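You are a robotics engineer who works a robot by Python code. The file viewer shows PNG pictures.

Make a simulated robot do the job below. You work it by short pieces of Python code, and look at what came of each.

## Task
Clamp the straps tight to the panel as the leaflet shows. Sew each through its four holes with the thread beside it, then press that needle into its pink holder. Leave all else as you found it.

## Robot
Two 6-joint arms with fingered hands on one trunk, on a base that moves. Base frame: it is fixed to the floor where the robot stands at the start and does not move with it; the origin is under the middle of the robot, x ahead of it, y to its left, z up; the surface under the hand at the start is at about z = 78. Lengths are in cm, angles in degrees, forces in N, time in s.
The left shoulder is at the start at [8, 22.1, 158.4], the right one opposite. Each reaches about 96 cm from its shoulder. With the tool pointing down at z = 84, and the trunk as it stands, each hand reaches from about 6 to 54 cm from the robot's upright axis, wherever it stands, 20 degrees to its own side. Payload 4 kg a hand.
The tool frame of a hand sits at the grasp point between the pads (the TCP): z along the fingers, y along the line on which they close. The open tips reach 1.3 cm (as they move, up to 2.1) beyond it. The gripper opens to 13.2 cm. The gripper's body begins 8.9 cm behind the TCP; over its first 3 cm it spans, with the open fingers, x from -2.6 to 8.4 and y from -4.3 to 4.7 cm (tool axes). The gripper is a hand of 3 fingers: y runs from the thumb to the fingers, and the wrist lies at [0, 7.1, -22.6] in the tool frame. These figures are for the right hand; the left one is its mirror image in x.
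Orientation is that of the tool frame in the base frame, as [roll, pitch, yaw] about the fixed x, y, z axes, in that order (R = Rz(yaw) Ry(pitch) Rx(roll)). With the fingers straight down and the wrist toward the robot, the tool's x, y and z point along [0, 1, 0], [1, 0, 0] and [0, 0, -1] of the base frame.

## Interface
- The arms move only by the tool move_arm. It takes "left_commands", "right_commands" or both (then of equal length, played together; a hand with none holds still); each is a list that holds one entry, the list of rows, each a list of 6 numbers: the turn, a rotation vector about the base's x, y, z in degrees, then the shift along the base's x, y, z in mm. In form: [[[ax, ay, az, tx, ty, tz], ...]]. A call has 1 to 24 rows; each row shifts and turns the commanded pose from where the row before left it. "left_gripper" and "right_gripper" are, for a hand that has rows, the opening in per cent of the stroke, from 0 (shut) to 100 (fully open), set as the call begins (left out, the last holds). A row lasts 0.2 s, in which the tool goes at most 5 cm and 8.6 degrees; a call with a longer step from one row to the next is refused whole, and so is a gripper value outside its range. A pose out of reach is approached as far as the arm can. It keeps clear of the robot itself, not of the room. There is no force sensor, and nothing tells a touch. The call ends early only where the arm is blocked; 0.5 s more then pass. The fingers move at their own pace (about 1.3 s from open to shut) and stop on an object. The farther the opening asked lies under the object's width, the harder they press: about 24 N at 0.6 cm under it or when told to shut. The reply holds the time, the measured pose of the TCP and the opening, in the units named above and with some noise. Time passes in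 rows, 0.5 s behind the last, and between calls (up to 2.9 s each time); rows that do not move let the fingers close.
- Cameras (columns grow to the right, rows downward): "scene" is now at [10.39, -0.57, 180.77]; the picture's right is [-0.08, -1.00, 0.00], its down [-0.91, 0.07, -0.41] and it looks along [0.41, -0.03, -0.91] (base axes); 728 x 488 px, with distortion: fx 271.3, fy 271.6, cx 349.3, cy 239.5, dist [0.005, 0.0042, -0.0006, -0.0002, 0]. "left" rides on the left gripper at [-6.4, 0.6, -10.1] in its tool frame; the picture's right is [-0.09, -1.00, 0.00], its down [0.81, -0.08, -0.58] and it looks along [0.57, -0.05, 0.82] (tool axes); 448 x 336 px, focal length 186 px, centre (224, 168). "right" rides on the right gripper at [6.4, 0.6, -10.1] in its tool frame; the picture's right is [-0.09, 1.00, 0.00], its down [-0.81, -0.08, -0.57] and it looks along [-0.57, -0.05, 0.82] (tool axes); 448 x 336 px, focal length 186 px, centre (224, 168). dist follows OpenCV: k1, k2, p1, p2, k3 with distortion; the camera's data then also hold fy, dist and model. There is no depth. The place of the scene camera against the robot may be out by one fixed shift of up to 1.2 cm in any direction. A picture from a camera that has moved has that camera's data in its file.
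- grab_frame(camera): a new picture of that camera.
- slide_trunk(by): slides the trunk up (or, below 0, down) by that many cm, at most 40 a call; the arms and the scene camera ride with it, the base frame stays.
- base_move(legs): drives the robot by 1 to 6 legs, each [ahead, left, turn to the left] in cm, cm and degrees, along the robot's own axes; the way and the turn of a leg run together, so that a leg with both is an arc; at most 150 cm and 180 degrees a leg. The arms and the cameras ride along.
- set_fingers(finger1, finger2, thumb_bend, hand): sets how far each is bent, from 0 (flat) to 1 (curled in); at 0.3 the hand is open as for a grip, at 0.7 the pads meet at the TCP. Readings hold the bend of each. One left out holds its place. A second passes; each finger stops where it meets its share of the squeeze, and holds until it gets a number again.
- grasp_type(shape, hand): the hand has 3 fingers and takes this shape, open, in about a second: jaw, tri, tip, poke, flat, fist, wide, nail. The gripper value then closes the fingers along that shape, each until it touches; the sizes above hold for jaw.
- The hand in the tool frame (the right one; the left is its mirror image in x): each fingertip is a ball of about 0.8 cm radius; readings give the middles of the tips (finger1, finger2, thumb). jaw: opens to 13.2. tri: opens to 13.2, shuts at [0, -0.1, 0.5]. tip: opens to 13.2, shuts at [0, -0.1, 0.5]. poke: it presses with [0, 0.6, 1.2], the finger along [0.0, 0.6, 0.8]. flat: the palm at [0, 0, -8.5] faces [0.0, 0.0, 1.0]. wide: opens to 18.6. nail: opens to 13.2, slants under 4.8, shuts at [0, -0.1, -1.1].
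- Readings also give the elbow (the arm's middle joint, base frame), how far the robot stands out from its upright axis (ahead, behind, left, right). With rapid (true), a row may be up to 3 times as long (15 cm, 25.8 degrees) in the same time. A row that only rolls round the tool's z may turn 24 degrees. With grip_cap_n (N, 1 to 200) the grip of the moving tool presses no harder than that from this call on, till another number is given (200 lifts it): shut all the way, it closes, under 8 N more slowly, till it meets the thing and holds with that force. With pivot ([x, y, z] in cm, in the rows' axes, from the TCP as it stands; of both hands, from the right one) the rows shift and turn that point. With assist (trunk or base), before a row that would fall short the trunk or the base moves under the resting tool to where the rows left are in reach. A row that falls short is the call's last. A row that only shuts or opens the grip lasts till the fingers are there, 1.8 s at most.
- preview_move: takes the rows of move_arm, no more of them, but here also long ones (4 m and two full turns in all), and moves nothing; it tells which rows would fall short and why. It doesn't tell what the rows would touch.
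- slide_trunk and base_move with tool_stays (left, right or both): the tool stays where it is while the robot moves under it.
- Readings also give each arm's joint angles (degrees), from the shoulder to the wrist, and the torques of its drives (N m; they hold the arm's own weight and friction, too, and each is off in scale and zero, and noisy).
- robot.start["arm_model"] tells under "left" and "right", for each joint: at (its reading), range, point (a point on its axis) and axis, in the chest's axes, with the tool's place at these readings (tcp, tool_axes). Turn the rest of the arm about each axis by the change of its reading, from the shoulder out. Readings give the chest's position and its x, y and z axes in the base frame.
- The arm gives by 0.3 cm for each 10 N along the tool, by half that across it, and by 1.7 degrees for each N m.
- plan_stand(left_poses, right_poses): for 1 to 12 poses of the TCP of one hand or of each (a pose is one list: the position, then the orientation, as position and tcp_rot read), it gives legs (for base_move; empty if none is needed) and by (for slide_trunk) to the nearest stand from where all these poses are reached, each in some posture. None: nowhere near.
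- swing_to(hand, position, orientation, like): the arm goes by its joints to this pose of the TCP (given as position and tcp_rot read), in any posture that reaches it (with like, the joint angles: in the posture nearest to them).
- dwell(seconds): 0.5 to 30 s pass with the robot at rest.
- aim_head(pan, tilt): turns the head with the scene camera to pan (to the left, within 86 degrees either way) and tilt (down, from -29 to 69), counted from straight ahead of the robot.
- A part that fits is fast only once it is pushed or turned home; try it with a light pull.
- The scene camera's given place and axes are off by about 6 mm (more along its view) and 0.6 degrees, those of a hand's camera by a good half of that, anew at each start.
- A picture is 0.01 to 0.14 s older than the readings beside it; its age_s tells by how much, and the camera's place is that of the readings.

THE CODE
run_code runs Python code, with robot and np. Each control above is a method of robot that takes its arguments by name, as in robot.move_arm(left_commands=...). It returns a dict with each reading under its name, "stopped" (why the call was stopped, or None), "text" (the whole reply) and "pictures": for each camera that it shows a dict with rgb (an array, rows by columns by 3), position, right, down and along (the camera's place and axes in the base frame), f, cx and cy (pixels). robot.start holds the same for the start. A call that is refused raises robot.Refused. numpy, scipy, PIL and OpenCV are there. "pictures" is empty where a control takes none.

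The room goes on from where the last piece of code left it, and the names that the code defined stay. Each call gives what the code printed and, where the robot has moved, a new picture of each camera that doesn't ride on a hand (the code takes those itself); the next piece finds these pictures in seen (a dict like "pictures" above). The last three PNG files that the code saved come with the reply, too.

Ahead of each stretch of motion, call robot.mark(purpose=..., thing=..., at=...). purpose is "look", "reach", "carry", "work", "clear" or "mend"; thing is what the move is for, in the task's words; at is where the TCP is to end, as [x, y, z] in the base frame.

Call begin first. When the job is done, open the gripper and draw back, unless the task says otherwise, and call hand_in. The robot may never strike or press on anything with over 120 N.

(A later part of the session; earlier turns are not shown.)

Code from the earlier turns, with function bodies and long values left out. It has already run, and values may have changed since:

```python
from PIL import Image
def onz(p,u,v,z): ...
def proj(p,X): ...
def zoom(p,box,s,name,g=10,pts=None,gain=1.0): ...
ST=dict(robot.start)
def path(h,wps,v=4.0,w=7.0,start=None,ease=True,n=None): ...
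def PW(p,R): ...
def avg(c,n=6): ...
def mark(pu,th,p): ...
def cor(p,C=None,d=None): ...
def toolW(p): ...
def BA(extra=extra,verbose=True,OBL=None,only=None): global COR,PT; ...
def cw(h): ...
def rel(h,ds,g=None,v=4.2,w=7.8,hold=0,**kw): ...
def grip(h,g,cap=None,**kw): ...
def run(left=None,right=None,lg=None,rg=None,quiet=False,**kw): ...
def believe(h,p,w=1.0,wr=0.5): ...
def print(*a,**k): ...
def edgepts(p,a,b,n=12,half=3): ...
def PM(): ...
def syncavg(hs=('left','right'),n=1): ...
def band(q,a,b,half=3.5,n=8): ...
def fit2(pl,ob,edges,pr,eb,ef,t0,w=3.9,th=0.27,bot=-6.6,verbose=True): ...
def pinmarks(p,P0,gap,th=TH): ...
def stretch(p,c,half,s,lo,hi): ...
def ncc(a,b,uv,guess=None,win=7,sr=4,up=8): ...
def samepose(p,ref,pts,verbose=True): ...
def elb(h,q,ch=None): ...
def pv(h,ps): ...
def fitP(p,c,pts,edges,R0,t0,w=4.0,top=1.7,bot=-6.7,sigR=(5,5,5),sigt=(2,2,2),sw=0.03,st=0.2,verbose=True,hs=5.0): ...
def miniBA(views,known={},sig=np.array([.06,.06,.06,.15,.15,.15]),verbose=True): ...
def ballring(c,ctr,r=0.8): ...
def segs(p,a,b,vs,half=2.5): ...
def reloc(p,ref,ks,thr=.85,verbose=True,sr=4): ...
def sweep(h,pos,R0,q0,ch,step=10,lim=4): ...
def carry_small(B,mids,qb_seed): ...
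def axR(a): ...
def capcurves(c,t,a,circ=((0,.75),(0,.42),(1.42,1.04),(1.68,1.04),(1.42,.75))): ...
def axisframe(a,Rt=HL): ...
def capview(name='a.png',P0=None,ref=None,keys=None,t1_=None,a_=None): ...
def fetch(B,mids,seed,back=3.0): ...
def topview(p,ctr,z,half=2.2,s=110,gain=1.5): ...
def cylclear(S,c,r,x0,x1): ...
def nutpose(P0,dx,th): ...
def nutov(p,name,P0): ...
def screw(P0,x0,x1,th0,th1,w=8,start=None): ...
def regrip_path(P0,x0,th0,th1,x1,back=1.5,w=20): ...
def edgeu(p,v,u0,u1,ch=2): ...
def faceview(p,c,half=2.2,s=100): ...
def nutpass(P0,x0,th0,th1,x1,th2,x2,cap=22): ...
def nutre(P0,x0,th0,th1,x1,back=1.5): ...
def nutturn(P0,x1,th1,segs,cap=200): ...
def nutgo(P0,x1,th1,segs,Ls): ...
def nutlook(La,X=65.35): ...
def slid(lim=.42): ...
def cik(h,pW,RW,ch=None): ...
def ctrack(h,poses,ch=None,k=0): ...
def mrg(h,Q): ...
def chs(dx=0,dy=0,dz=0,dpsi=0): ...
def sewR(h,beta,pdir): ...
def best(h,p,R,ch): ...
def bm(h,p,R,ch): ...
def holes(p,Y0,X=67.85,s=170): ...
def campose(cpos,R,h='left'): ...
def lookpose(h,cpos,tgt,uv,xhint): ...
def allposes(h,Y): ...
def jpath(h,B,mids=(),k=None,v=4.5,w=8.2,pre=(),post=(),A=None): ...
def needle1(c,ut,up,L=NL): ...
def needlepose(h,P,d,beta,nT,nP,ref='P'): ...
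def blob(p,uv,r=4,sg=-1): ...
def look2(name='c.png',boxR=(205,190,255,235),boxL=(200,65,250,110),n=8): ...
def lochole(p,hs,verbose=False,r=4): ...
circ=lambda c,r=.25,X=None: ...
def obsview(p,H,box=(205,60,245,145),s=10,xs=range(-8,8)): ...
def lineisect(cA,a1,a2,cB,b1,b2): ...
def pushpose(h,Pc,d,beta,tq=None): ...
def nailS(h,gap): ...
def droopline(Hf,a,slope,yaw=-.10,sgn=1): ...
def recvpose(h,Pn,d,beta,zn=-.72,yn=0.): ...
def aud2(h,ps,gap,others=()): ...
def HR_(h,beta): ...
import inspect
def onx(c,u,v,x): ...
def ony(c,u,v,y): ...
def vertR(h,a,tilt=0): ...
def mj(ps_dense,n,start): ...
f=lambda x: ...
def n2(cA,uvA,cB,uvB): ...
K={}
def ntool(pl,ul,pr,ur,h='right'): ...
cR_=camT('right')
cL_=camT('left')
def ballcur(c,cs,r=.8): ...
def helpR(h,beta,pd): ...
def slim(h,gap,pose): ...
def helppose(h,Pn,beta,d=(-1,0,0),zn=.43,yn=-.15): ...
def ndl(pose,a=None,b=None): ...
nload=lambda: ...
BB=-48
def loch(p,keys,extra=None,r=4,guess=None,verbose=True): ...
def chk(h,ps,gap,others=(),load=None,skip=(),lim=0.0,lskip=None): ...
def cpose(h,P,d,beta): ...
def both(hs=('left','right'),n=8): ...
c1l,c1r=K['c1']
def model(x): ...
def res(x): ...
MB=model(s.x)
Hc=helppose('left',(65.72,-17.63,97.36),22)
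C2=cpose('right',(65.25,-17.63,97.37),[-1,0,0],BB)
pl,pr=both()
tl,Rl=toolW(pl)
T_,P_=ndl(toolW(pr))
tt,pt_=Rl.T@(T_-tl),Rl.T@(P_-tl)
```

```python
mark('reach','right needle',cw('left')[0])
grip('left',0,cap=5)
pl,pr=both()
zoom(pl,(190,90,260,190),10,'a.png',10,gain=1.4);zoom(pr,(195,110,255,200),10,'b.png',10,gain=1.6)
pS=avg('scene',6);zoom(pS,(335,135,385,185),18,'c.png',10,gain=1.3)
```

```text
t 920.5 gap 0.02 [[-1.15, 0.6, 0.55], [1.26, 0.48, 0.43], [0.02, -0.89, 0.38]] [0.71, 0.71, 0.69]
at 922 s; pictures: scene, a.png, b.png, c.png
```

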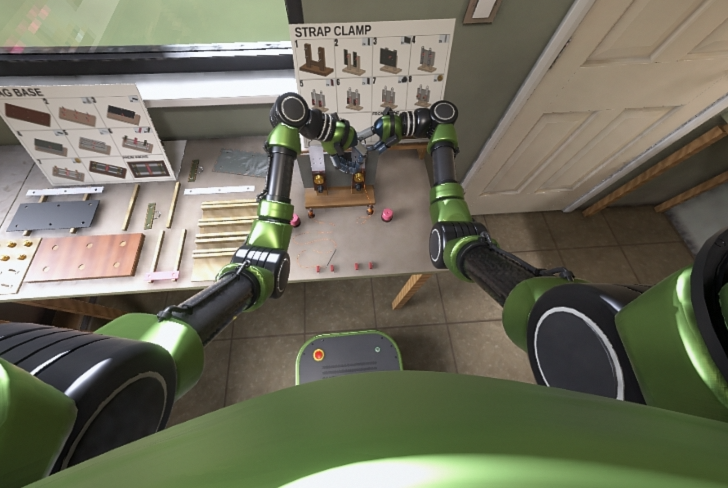

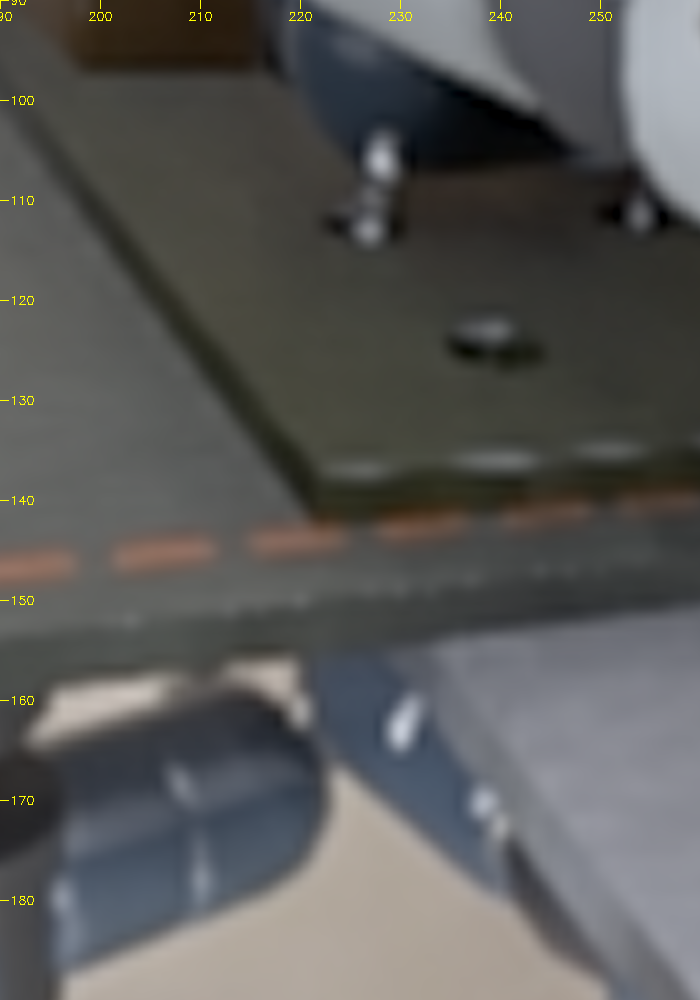

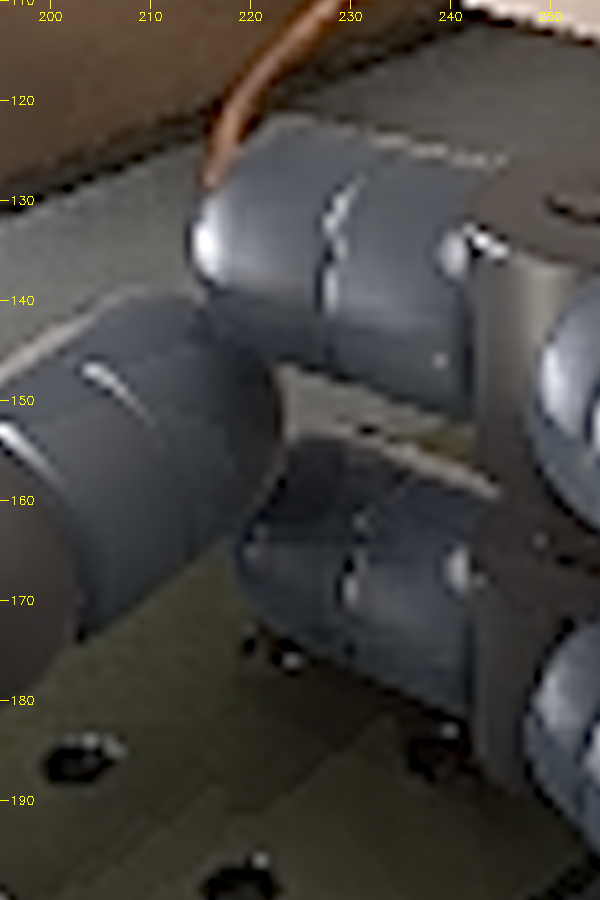

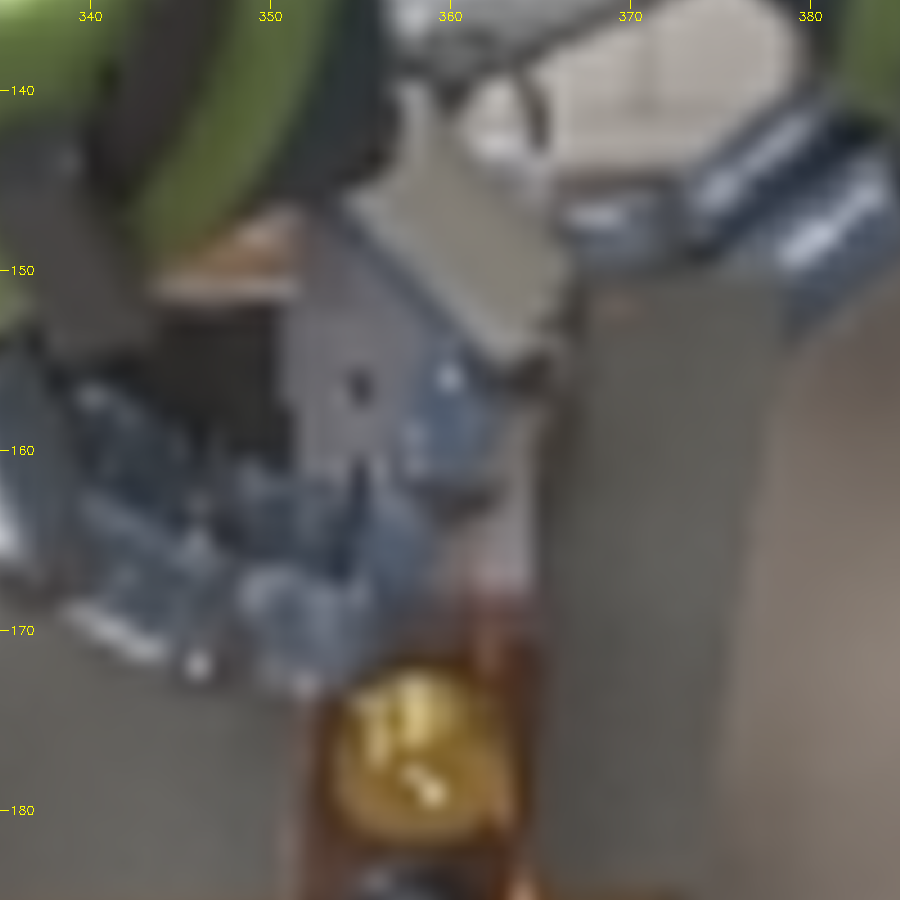

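```python
mark('work','right needle through hole c',cw('left')[0]-[1,0,0])
grip('right',1.1)
rel('left',[[-1.1,0,0]],v=.4)
print(ST['left_fingertips'],ST['right_fingertips'])
pl,pr=both()
zoom(pl,(190,90,260,190),10,'a.png',10,gain=1.4);zoom(pr,(195,110,255,200),10,'b.png',10,gain=1.6)
```

```text
t 923.1 gap 0.98 [[1.18, 1.28, 0.61], [-1.16, 1.34, 0.5], [-0.09, -1.5, 0.37]] [0.67, 0.67, 0.67]
t 924.5
left W [ 64.59 -17.25  97.81] err [-0.03  0.08  0.11] rot err [-0.01 -0.07  0.04] gap 0.02 q [-13.7  27.   89.6  59.3 -91.7 118.9]
[[-1.15, 0.6, 0.55], [1.22, 0.4, 0.48], [-0.04, -0.73, 0.39]] [[1.18, 1.28, 0.61], [-1.16, 1.34, 0.5], [-0.09, -1.5, 0.37]]
at 925 s; pictures: scene, a.png, b.png
```

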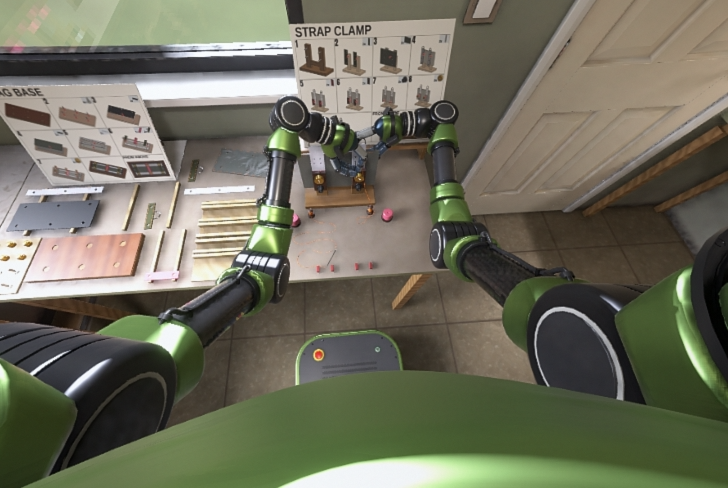

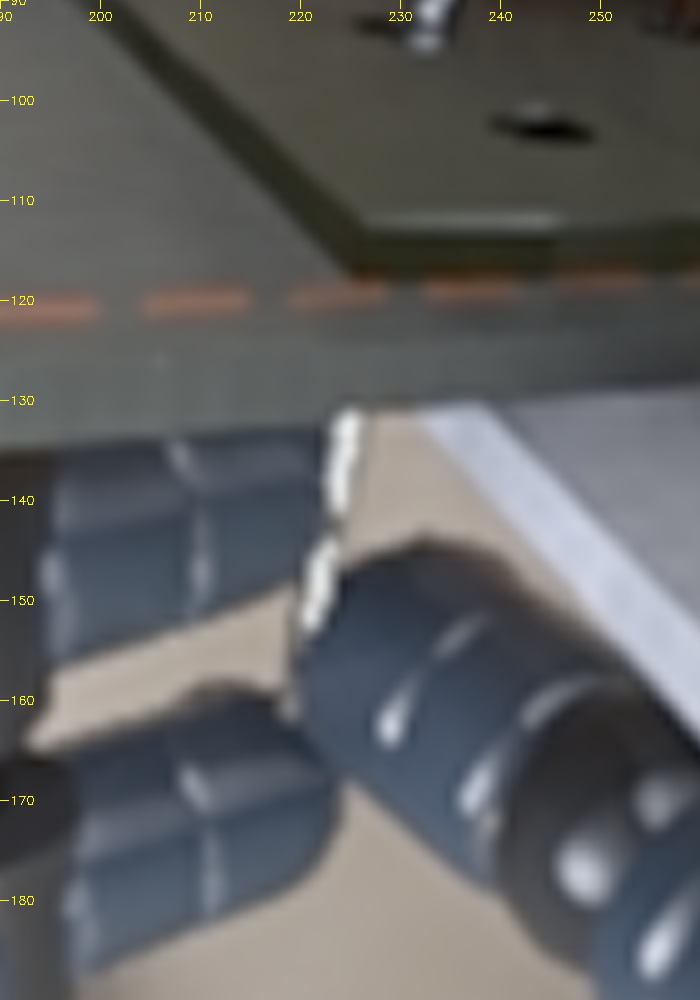

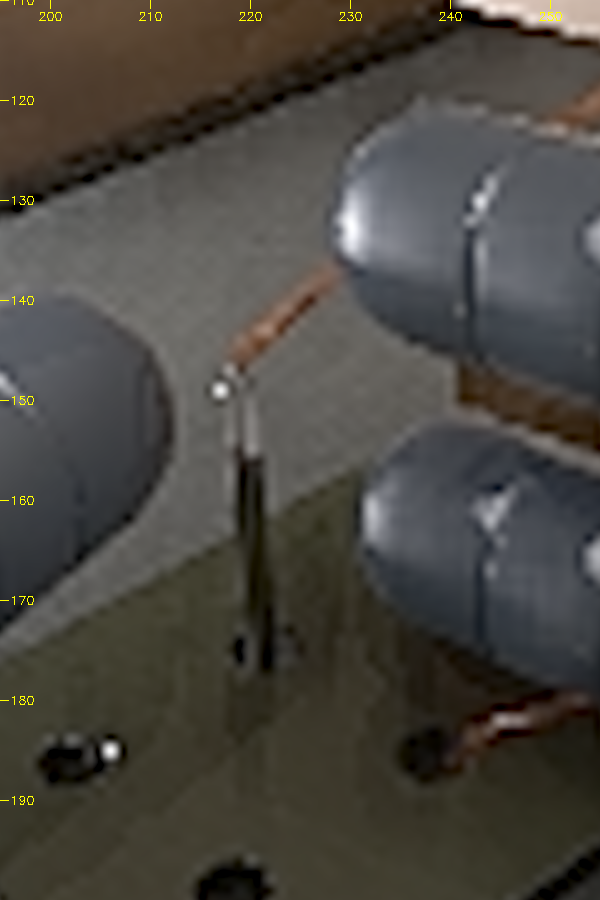

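```python
K['c3']=(pl,pr)
zoom(pl,(195,20,275,110),11,'a.png',5,gain=1.4)
reloc(pl,K['c2'][0],['RpF_L','RsL','LpF_R','LpB_R','bRa'],thr=.7,sr=5)
o=loch(pr,['bRa','bRb'],guess=[(202.5,186.3),(218.5,199)])
cl,cr=cor(pl),cor(pr);tl,Rl=toolW(pl);tr,Rr=toolW(pr);print(tl,tr)
print(n2(cl,[(224.8,132),(221,152)],cr,[(218.6,147),(221,175)]))
```

```text
[0.97 0.88 0.93 0.97 0.84]
locate [ 0.07 -0.08 -0.06  0.03  0.18  0.11] res px [ 0.1  0.1  0.3 -0.6  0.1  0.5 -0.1 -0.1 -0.3  0. ]
locate [-0.03  0.02  0.09 -0.01  0.01 -0.01] res px [ 0.1 -0.1 -0.3  0.2]
[ 64.67 -17.33  97.74] [ 70.84 -18.17  97.56]
([array([ 66.46, -17.63,  97.5 ]), array([ 65.04, -17.52,  97.48])], np.float64(78.76333632734305))
at 925 s; pictures: a.png
```

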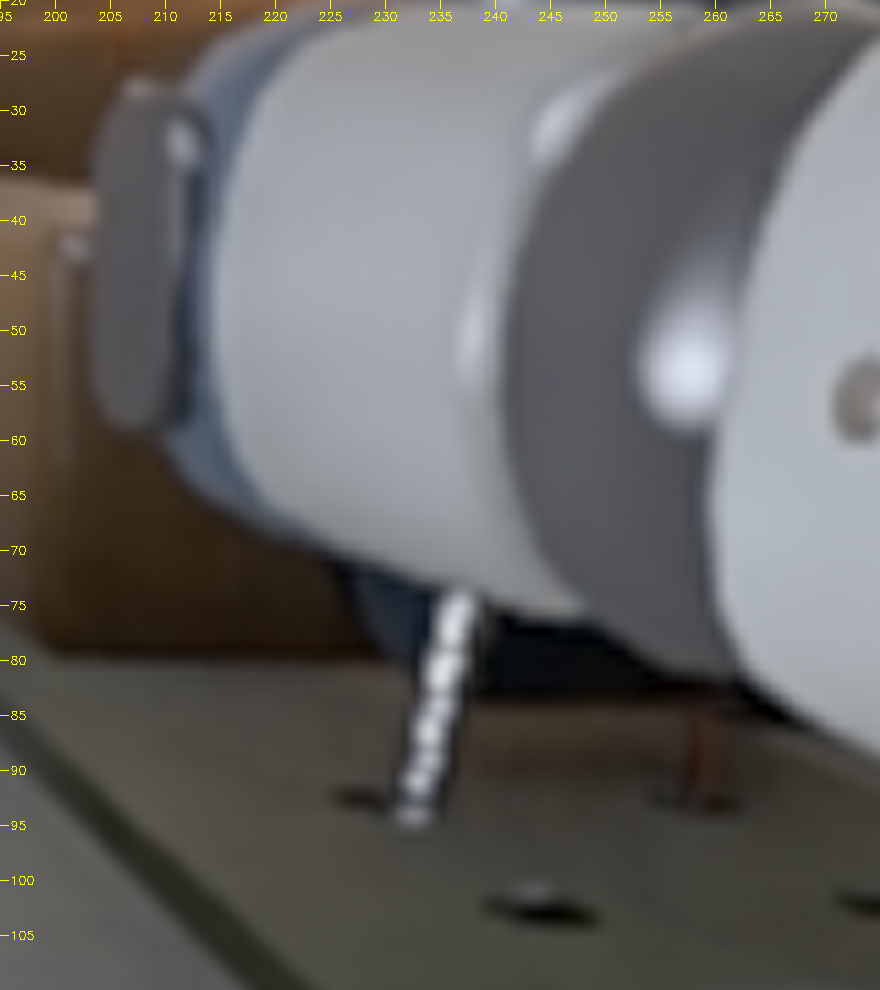

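```python
def line2(pl,uvl,pr,uvr,show=True):
    """needle's line from two located pictures: point at X=68.3 and direction (+X)"""
    P,u=lineisect(cor(pl),*uvl,cor(pr),*uvr)
    if show:
        print('line',P.round(2),u.round(3))
        for h,p in (('left',pl),('right',pr)):
            t,R=toolW(p);a=R.T@(P-t);b=R.T@u;print(' ',h,[(a+b*(x-a[0])/b[0]).round(2) for x in (-1.2,0,1.2)])
    return P,u
P,u=line2(pl,[(236.6,75),(221,152)],pr,[(218.6,147),(221,175)])
print('tail',onz(cR_,218.6,146.5,.25))
```

```text
line [ 68.3  -17.79  97.55] [ 1.   -0.08  0.02]
  left [array([-1.2 , -0.15,  0.32]), array([ 0.  , -0.04,  0.31]), array([1.2 , 0.06, 0.3 ])]
  right [array([-1.2 , -0.2 ,  0.18]), array([ 0.  , -0.15,  0.09]), array([ 1.2, -0.1, -0. ])]
tail [ 0.45 -0.14  0.25]
at 925 s; pictures: none, as the robot has not moved
```

```python
rel('right',[list(-.25*cw('right')[1][:,2])],v=1,quiet=True)
grip('right',0,cap=4)
pl,pr=both(n=6);K['c4']=(pl,pr)
a=zoom(pr,(195,110,255,200),8,None,10,gain=1.6);b=zoom(pl,(200,70,260,160),8,None,10,gain=1.4)
Image.fromarray(np.hstack([a,b])).save('a.png')
```

```text
t 929.2 gap 0.0 [[1.24, 0.32, 0.47], [-1.14, 0.64, 0.63], [0.02, -0.79, 0.53]] [0.72, 0.7, 0.7]
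at 929 s; pictures: scene, a.png
```

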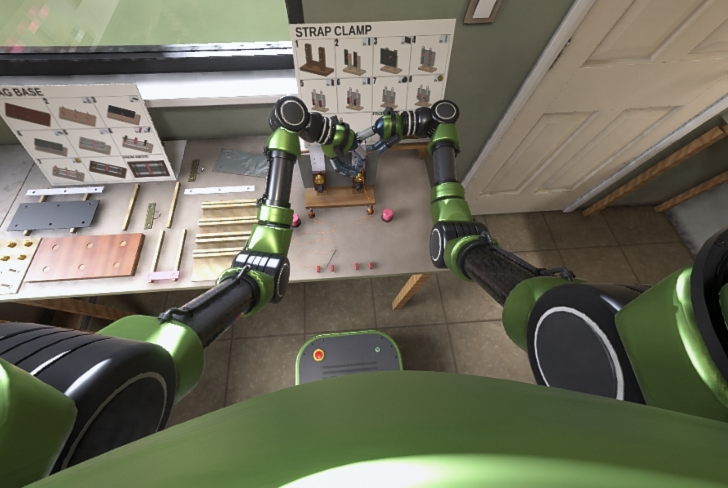

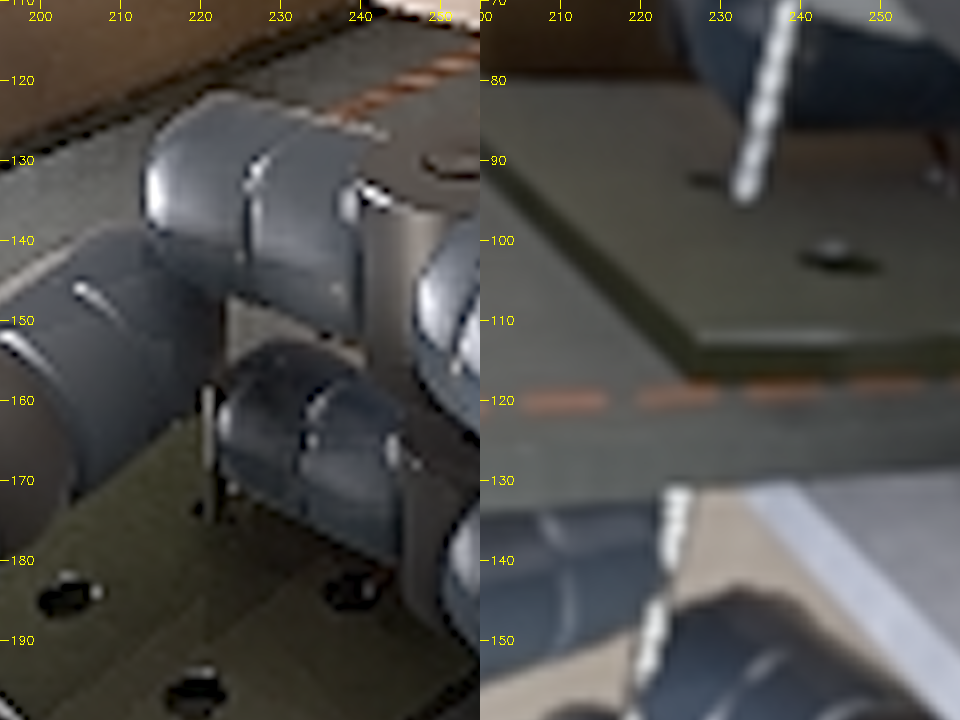

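```python
mark('reach','right needle',cw('left')[0]+[1.1,0,0])
grip('left',1.2)
rel('left',[[1.1,0,0]],v=.6)
pl,pr=both();K['c5']=(pl,pr)
a=zoom(pr,(195,110,255,200),9,None,10,gain=1.6);b=zoom(pl,(195,95,255,185),9,None,10,gain=1.4)
Image.fromarray(np.hstack([a,b])).save('a.png')
reloc(pl,K['c2'][0],['RpF_L','RsL','LpF_R','LpB_R','bRa'],thr=.7,sr=5)
o=loch(pr,['bRa','bRb'],guess=[(203.5,184.7),(219.5,196.8)]);print(toolW(pl)[0],toolW(pr)[0])
```

```text
t 930.6 gap 1.28 [[-1.19, 1.34, 0.57], [1.24, 1.28, 0.61], [0.07, -1.47, 0.44]] [0.66, 0.67, 0.66]
t 931.4
left W [ 65.78 -17.24  97.72] err [0.06 0.09 0.02] rot err [ 0.08 -0.02 -0.01] gap 1.29 q [-13.4  28.6  86.9  59.5 -91.4 117.9]
[0.98 0.97 0.97 1.   0.87]
locate [-0.01 -0.04 -0.02 -0.04  0.05  0.03] res px [ 0.5  0.1 -0.1 -0.1 -0.1  0.3  0.1 -0.1 -0.2 -0.1]
locate [ 0.03  0.03 -0.03 -0.02 -0.   -0.  ] res px [ 0.4 -0.  -0.3 -0.1]
[ 65.77 -17.28  97.71] [ 70.95 -18.43  97.77]
at 932 s; pictures: scene, a.png
```

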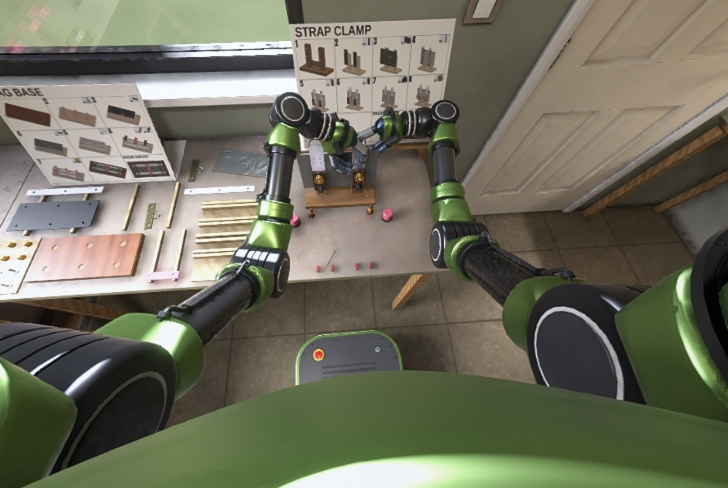

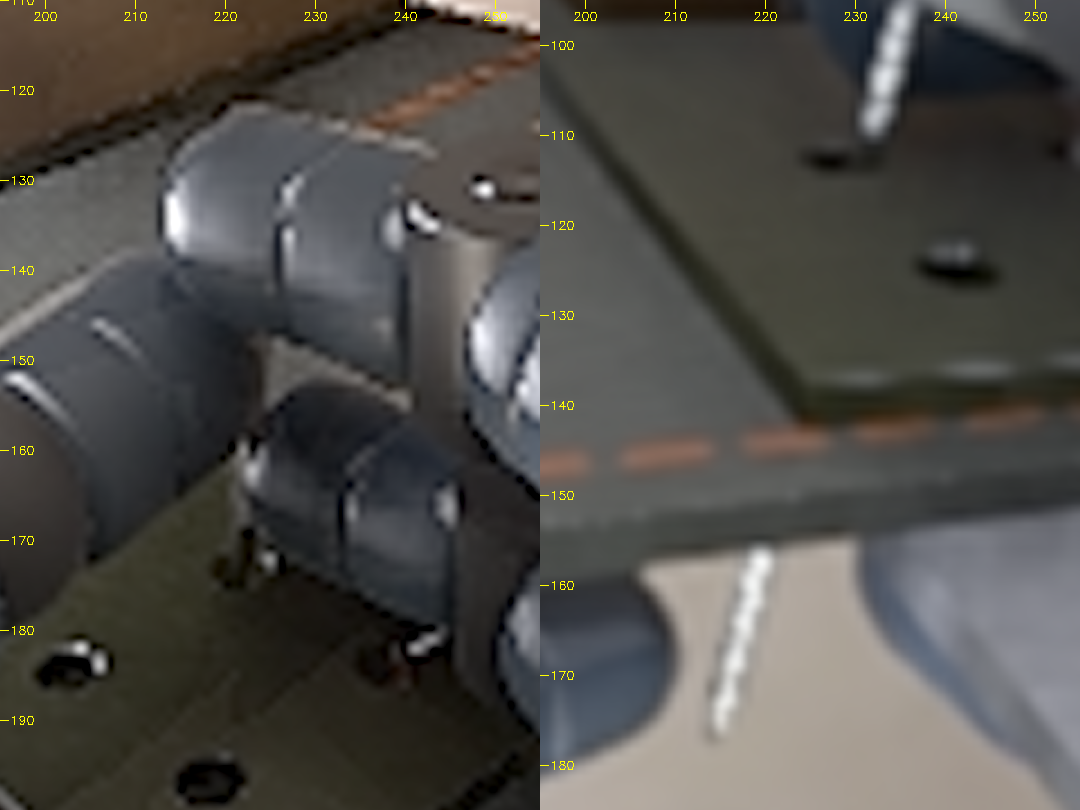

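```python
P,u=line2(pl,[(235,97),(214.4,177)],pr,[(221.4,158),(222,174)])
tl,Rl=toolW(pl);cl=cor(pl)
for X in (63.95,64.07,64.2): q=onx(cl,214.4,177.3,X);print(q,Rl.T@(q-tl))
# the same from the first grip: point there
p2=K['c2'][0];q=onx(cor(p2),223,162.3,65.17);print(q, toolW(p2)[1].T@(q-toolW(p2)[0]))
```

```text
line [ 68.3  -17.77  97.47] [ 0.99 -0.14  0.03]
  left [array([-1.2 , -0.18,  0.37]), array([ 0.  , -0.02,  0.34]), array([1.2 , 0.14, 0.31])]
  right [array([-1.2 , -0.11,  0.52]), array([ 0.  , -0.02,  0.38]), array([1.2 , 0.07, 0.23])]
[ 63.95 -17.23  97.26] [1.82 0.21 0.39]
[ 64.07 -17.17  97.41] [1.7  0.21 0.24]
[ 64.2  -17.11  97.56] [1.57 0.22 0.07]
[ 65.17 -17.86  97.26] [ 0.57 -0.3   0.55]
at 932 s; pictures: none, as the robot has not moved
```

```python
grip('left',0,cap=5)
mark('clear','right needle',cw('right')[0])
grip('right',2.0)
pl,pr=both();K['c6']=(pl,pr)
a=zoom(pr,(195,110,255,200),9,None,10,gain=1.6);b=zoom(pl,(195,95,255,185),9,None,10,gain=1.4)
Image.fromarray(np.hstack([a,b])).save('a.png');print(ST['left_fingertips'])
zoom(pr,(100,20,400,260),3.5,'b.png',20,gain=1.4)
```

```text
t 936.2 gap 0.03 [[-1.22, 0.5, 0.55], [1.18, 0.76, 0.5], [-0.03, -0.63, 0.41]] [0.71, 0.71, 0.7]
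t 937.2 gap 2.04 [[1.15, 1.87, 0.56], [-1.29, 1.86, 0.54], [-0.04, -1.86, 0.34]] [0.64, 0.64, 0.64]
[[-1.22, 0.5, 0.55], [1.19, 0.65, 0.39], [-0.03, -0.63, 0.41]]
at 937 s; pictures: scene, a.png, b.png
```

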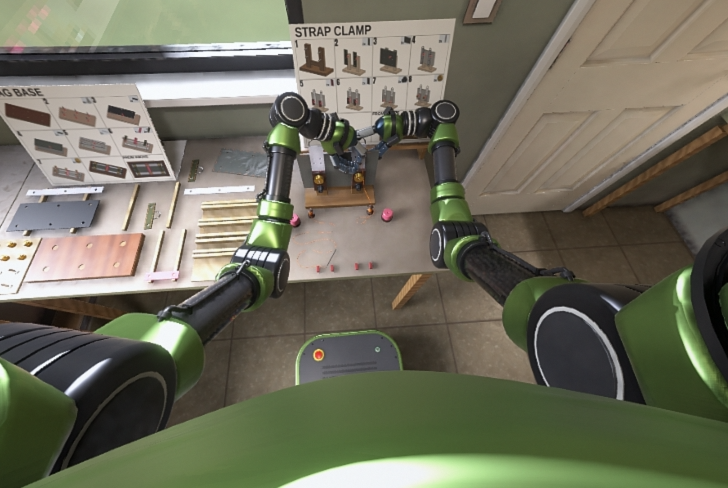

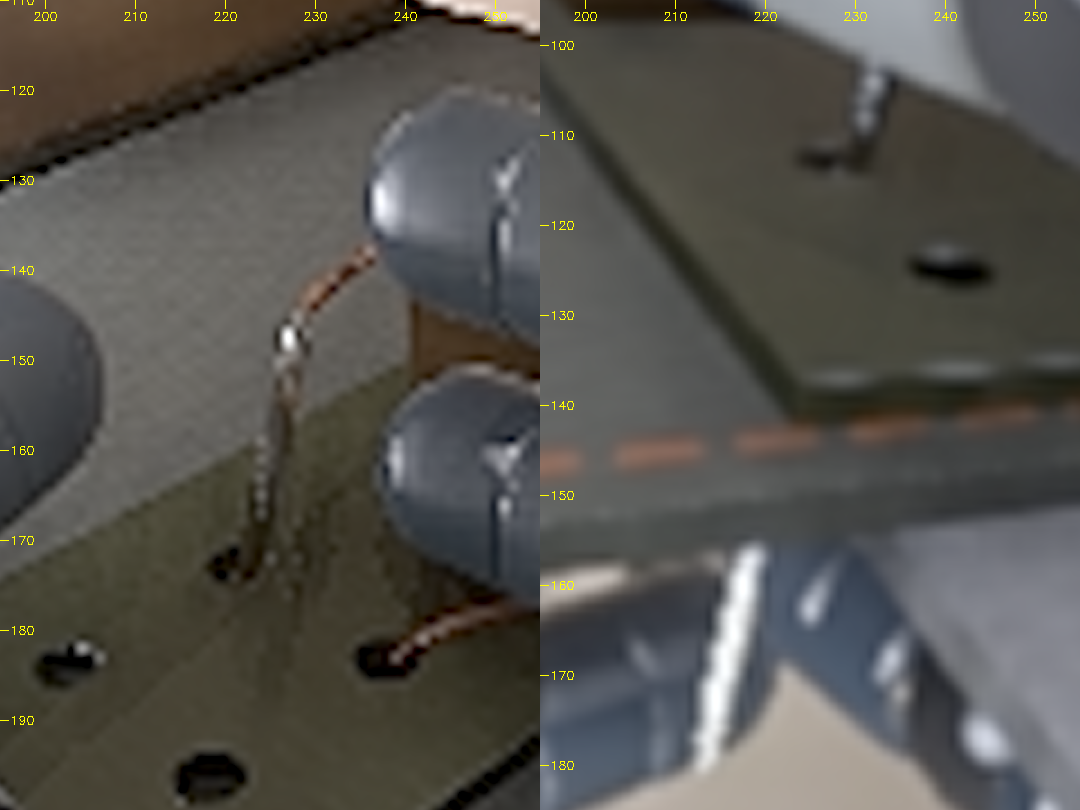

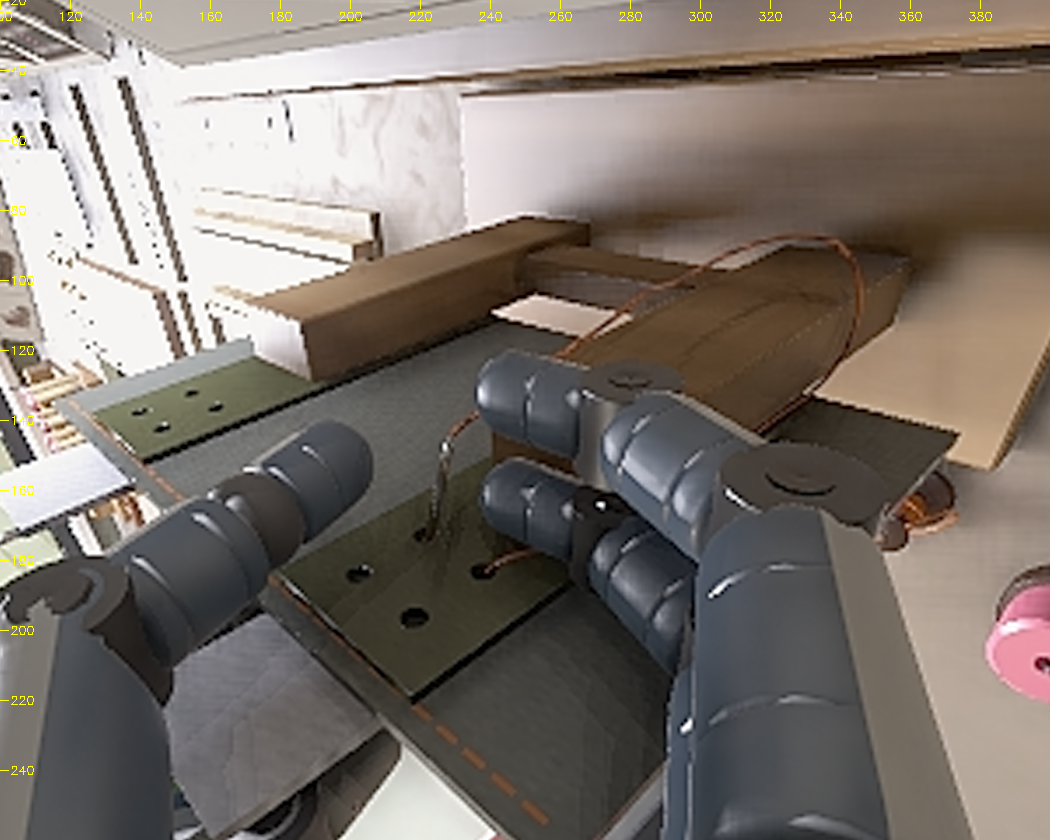

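```python
pl,pr=both(n=10);K['c7']=(pl,pr)
a=zoom(pr,(205,135,245,195),14,None,5,gain=1.6);b=zoom(pl,(200,130,240,190),14,None,5,gain=1.4)
Image.fromarray(np.hstack([a,b])).save('a.png')
reloc(pl,K['c2'][0],['RpF_L','RsL','LpF_R','LpB_R','bRa'],thr=.7,sr=5)
o=loch(pr,['bRa','bRb'],guess=[(203,184),(218.5,196.3)])
P,u=line2(pl,[(232.3,103),(213.5,180)],pr,[(227.2,147),(223.2,174)])
pS=avg('scene',8);zoom(pS,(340,150,370,180),28,'c.png',5,gain=1.4)
```

```text
[0.98 0.98 0.97 0.99 0.86]
locate [-0.   -0.04 -0.02 -0.04  0.05  0.02] res px [ 0.3  0.1 -0.1 -0.1 -0.1  0.2  0.1 -0.  -0.1 -0.1]
locate [ 0.02  0.03 -0.02 -0.02 -0.   -0.  ] res px [ 0.3  0.  -0.3 -0.1]
line [ 68.3  -17.78  97.41] [ 0.98 -0.19 -0.1 ]
  left [array([-1.2 , -0.13,  0.26]), array([0.  , 0.04, 0.06]), array([ 1.2 ,  0.21, -0.15])]
  right [array([-1.2 ,  0.12,  0.66]), array([0.  , 0.37, 0.57]), array([1.2 , 0.63, 0.47])]
at 942 s; pictures: a.png, c.png
```

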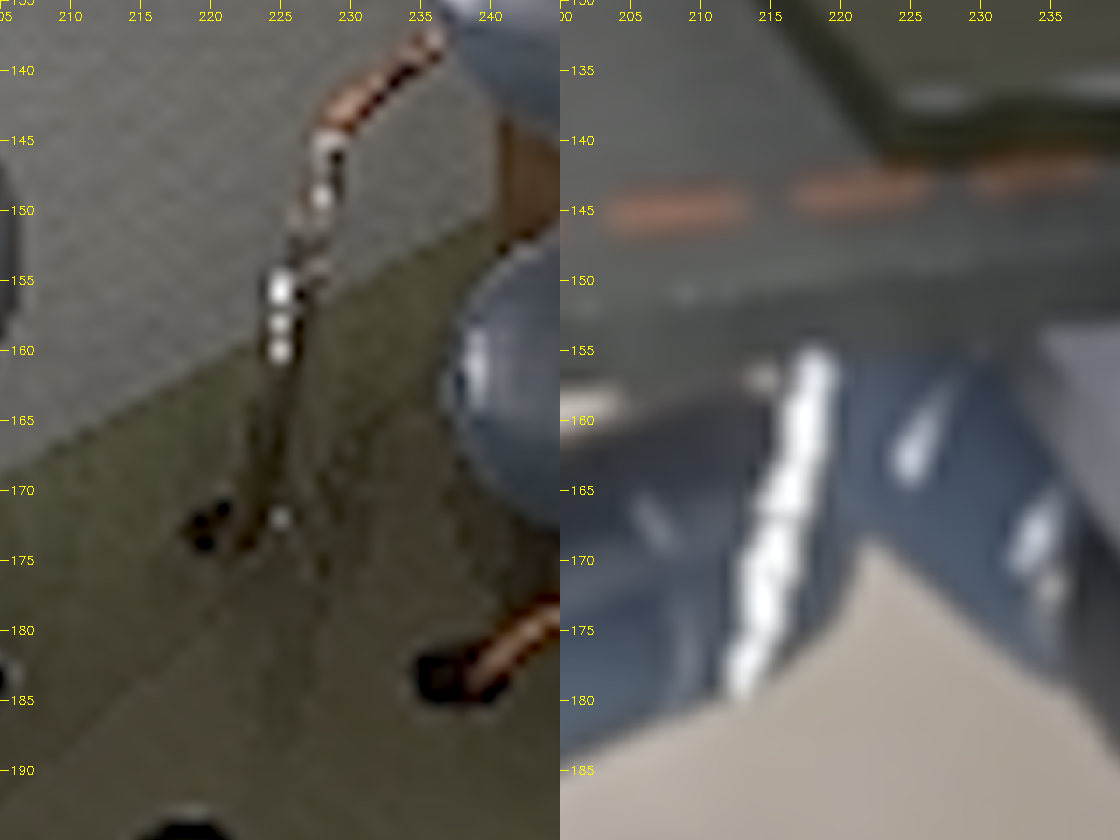

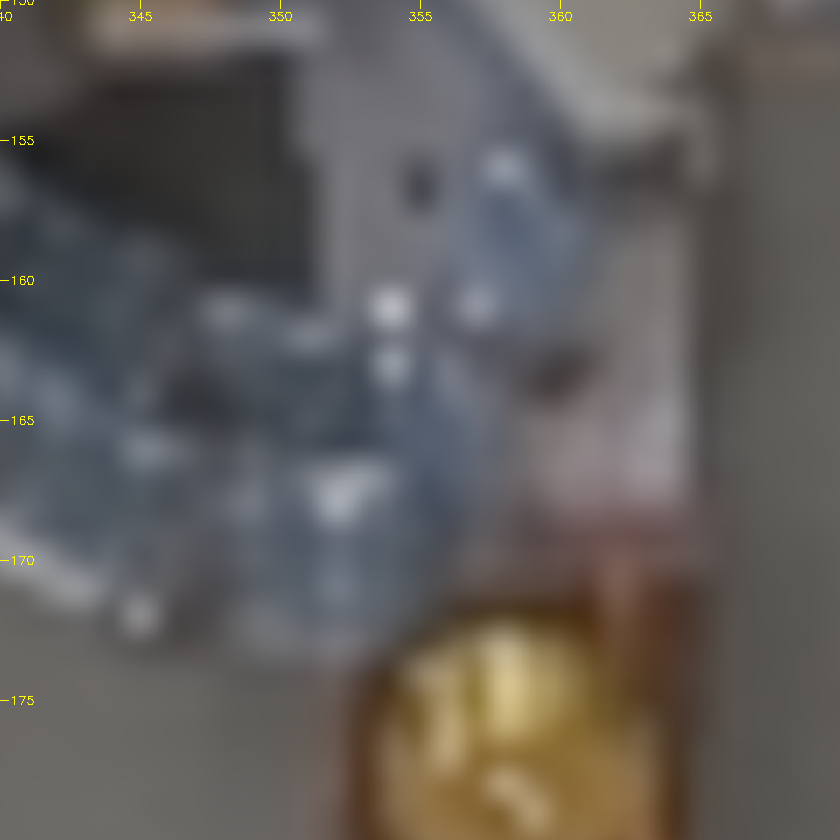

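```python
mark('mend','right needle',cw('right')[0]+[0,.32,0])
grip('right',0,cap=4)
grip('left',1.3)
rel('right',[[0,.34,-.02]],v=.3)
pl,pr=both(n=10);K['c8']=(pl,pr)
a=zoom(pr,(195,110,255,200),9,None,10,gain=1.6);b=zoom(pl,(195,95,255,185),9,None,10,gain=1.4)
Image.fromarray(np.hstack([a,b])).save('a.png')
reloc(pl,K['c2'][0],['RpF_L','RsL','LpF_R','LpB_R','bRa'],thr=.7,sr=5)
o=loch(pr,['bRa','bRb'],guess=[(203,186),(218.5,198.5)]);print(toolW(pl)[0],toolW(pr)[0])
```

```text
t 943.3 gap 0.0 [[1.19, 0.57, 0.66], [-1.2, 0.9, 0.62], [0.03, -0.51, 0.43]] [0.71, 0.68, 0.7]
t 944.9 gap 1.31 [[-1.2, 1.36, 0.48], [1.17, 1.44, 0.48], [-0.03, -1.45, 0.47]] [0.66, 0.66, 0.66]
t 945.8
right W [ 70.83 -18.11  97.82] err [-0.04 -0.2   0.15] rot err [-0.01  0.02  0.15] gap 0.0 q [  5.7  31.6  67.6  88.8 -95.1  98.8]
[0.99 0.96 0.98 0.97 0.89]
locate [-0.08 -0.16  0.02 -0.01  0.09  0.11] res px [ 0.2  0.  -0.1 -0.2  0.   0.1 -0.1  0.2  0.1  0. ]
locate [ 0.05  0.   -0.1  -0.01 -0.01 -0.  ] res px [ 0.3 -0.2 -0.1 -0. ]
[ 65.7  -17.3   97.78] [ 70.9  -18.09  97.73]
at 946 s; pictures: scene, a.png
```

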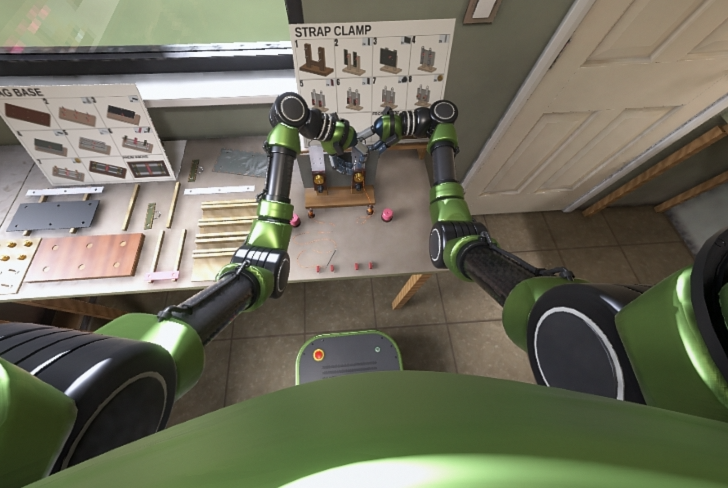

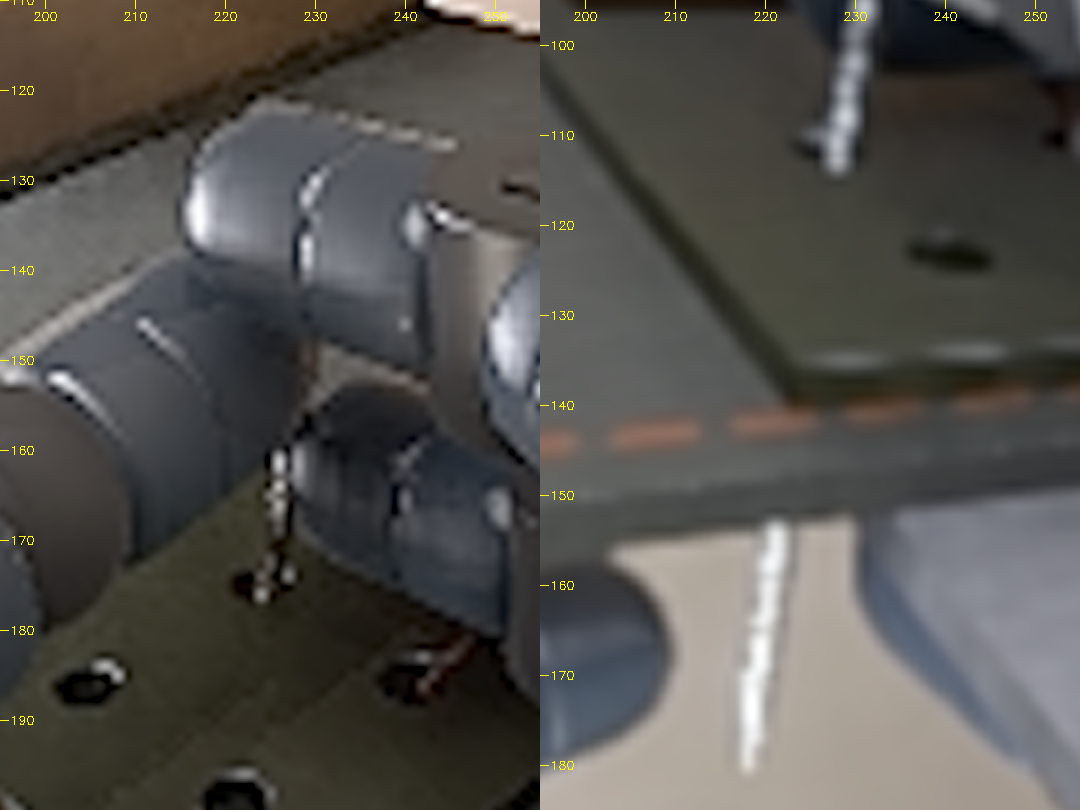

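```python
zoom(pr,(212,140,240,182),22,'a.png',5,gain=1.9)
P,u=line2(pl,[(230.5,96),(218,180.5)],pr,[(227.3,155),(224.3,174.5)])
tl,Rl=toolW(pl);cl=cor(pl)
for X in (63.95,64.07,64.2): q=onx(cl,218,180.7,X);print(q,Rl.T@(q-tl))
print(onx(cor(pr),224.3,174.5,68.73),PT['bRc'])
```

```text
line [ 68.3  -17.68  97.49] [ 0.98 -0.12 -0.17]
  left [array([-1.2 , -0.17,  0.11]), array([ 0.  , -0.11, -0.14]), array([ 1.2 , -0.05, -0.4 ])]
  right [array([-1.2 ,  0.2 ,  0.49]), array([0.  , 0.46, 0.52]), array([1.2 , 0.72, 0.54])]
[ 63.95 -17.33  97.84] [ 1.75 -0.05 -0.05]
[ 64.07 -17.27  97.98] [ 1.63 -0.05 -0.2 ]
[ 64.2  -17.21  98.13] [ 1.5  -0.04 -0.36]
[ 68.73 -17.67  97.35] [ 68.73 -17.67  97.41]
at 946 s; pictures: a.png
```

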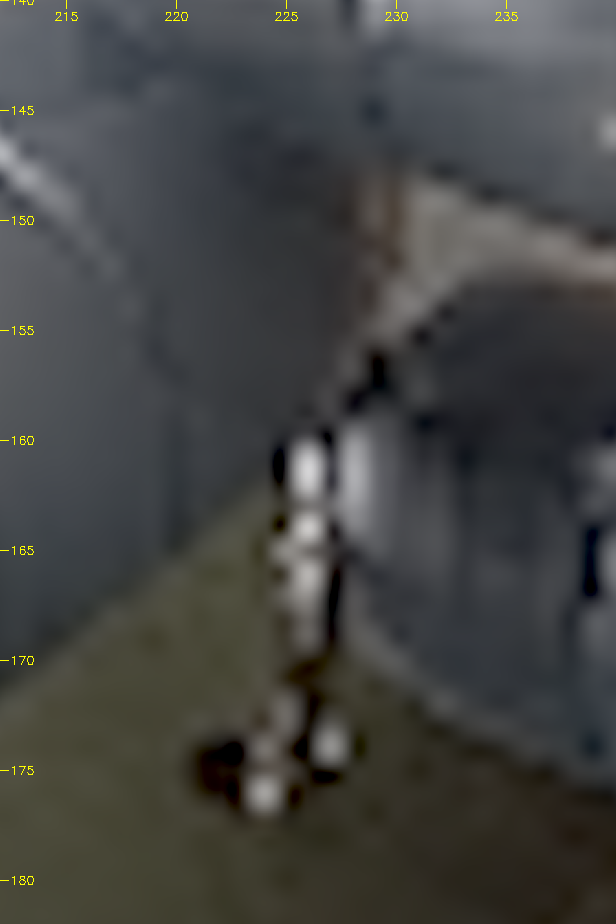

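```python
rel('right',[[0,.24,.38]],v=.3)
pl,pr=both(n=10);K['c9']=(pl,pr)
a=zoom(pr,(195,125,255,215),9,None,10,gain=1.8);b=zoom(pl,(195,95,255,185),9,None,10,gain=1.4)
Image.fromarray(np.hstack([a,b])).save('a.png')
reloc(pl,K['c2'][0],['RpF_L','RsL','LpF_R','LpB_R','bRa'],thr=.7,sr=5)
o=loch(pr,['bRa','bRb'],guess=[(209,186),(225,198.5)]);print(toolW(pl)[0],toolW(pr)[0],ST['right_fingertips'])
```

```text
t 950.0
right W [ 70.85 -17.86  97.99] err [-0.02 -0.18 -0.07] rot err [0.12 0.01 0.18] gap 0.0 q [  5.4  31.6  68.3  88.8 -94.9  99.4]
[0.99 0.96 0.98 0.96 0.91]
locate [-0.08 -0.16  0.01 -0.    0.07  0.11] res px [ 0.3 -0.   0.1 -0.1  0.1  0.2 -0.1  0.1 -0.1 -0. ]
locate [ 0.    0.04  0.06 -0.01  0.01 -0.01] res px [ 0.  -0.1 -0.2  0.1]
[ 65.71 -17.31  97.77] [ 70.85 -17.81  98.05] [[1.17, 0.45, 0.49], [-1.17, 1.15, 0.57], [-0.04, -0.31, 0.43]]
at 950 s; pictures: scene, a.png
```

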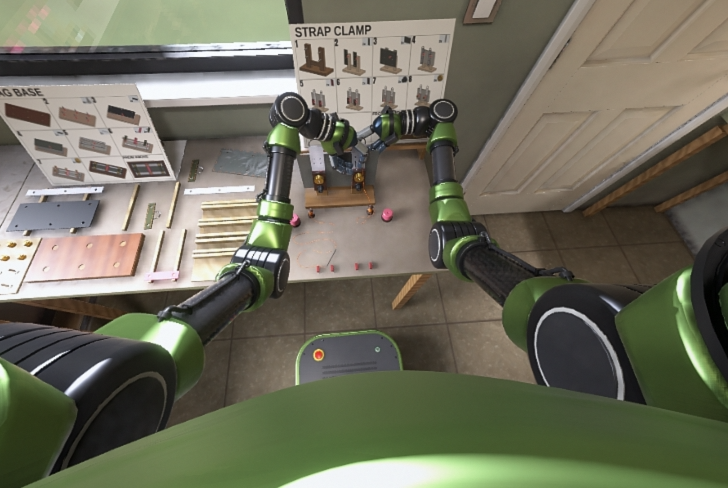

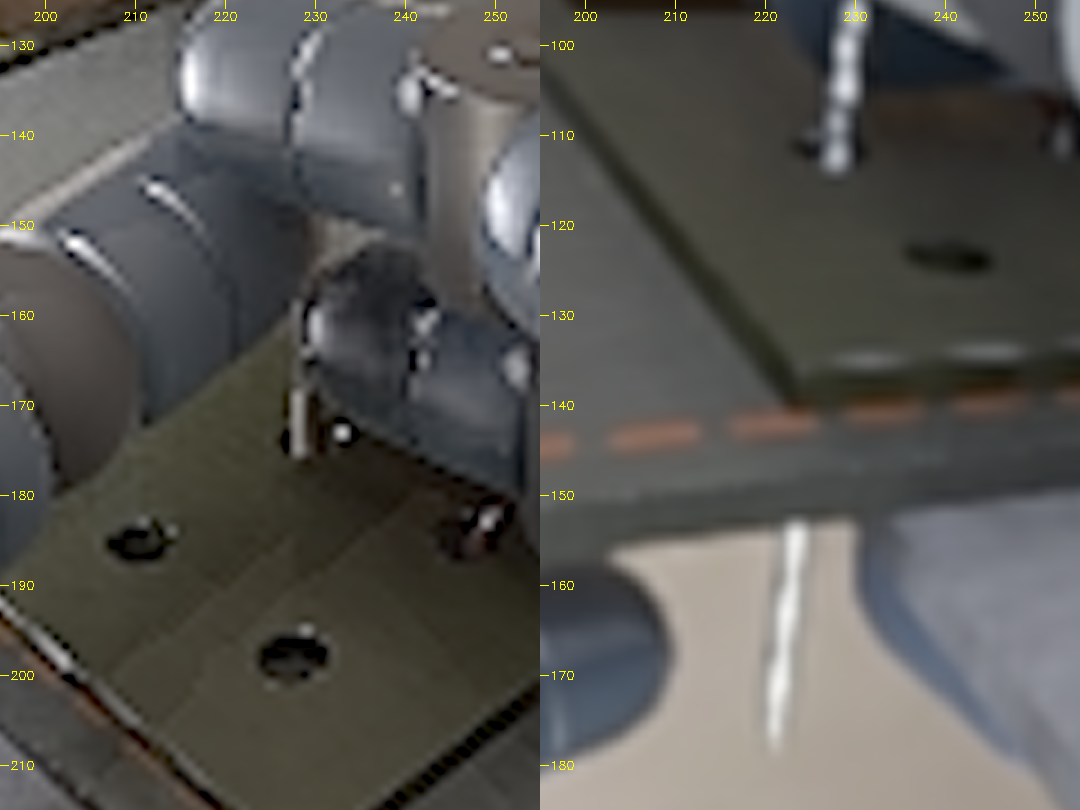

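```python
zoom(pr,(215,140,243,182),22,'a.png',5,gain=1.9)
P,u=line2(pl,[(229.3,96),(221,178.5)],pr,[(229.8,152),(229,174.5)])
tl,Rl=toolW(pl);cl=cor(pl)
for X in (63.95,64.07,64.2): q=onx(cl,221,178.5,X);print(q,Rl.T@(q-tl))
print(onx(cor(pr),229,174.5,68.73),PT['bRc'],Rl.T@(PT['bRc']-tl))
```

```text
line [ 68.3  -17.67  97.5 ] [ 0.99 -0.04 -0.1 ]
  left [array([-1.2 , -0.24,  0.23]), array([ 0.  , -0.24,  0.1 ]), array([ 1.2 , -0.25, -0.04])]
  right [array([-1.2 ,  0.46,  0.53]), array([0.  , 0.59, 0.57]), array([1.2 , 0.72, 0.62])]
[ 63.95 -17.64  97.64] [ 1.76 -0.26  0.24]
[ 64.07 -17.58  97.78] [ 1.64 -0.25  0.08]
[ 64.2  -17.5   97.93] [ 1.51 -0.25 -0.08]
[ 68.73 -17.71  97.47] [ 68.73 -17.67  97.41] [-3.01 -0.2   0.47]
at 950 s; pictures: a.png
```

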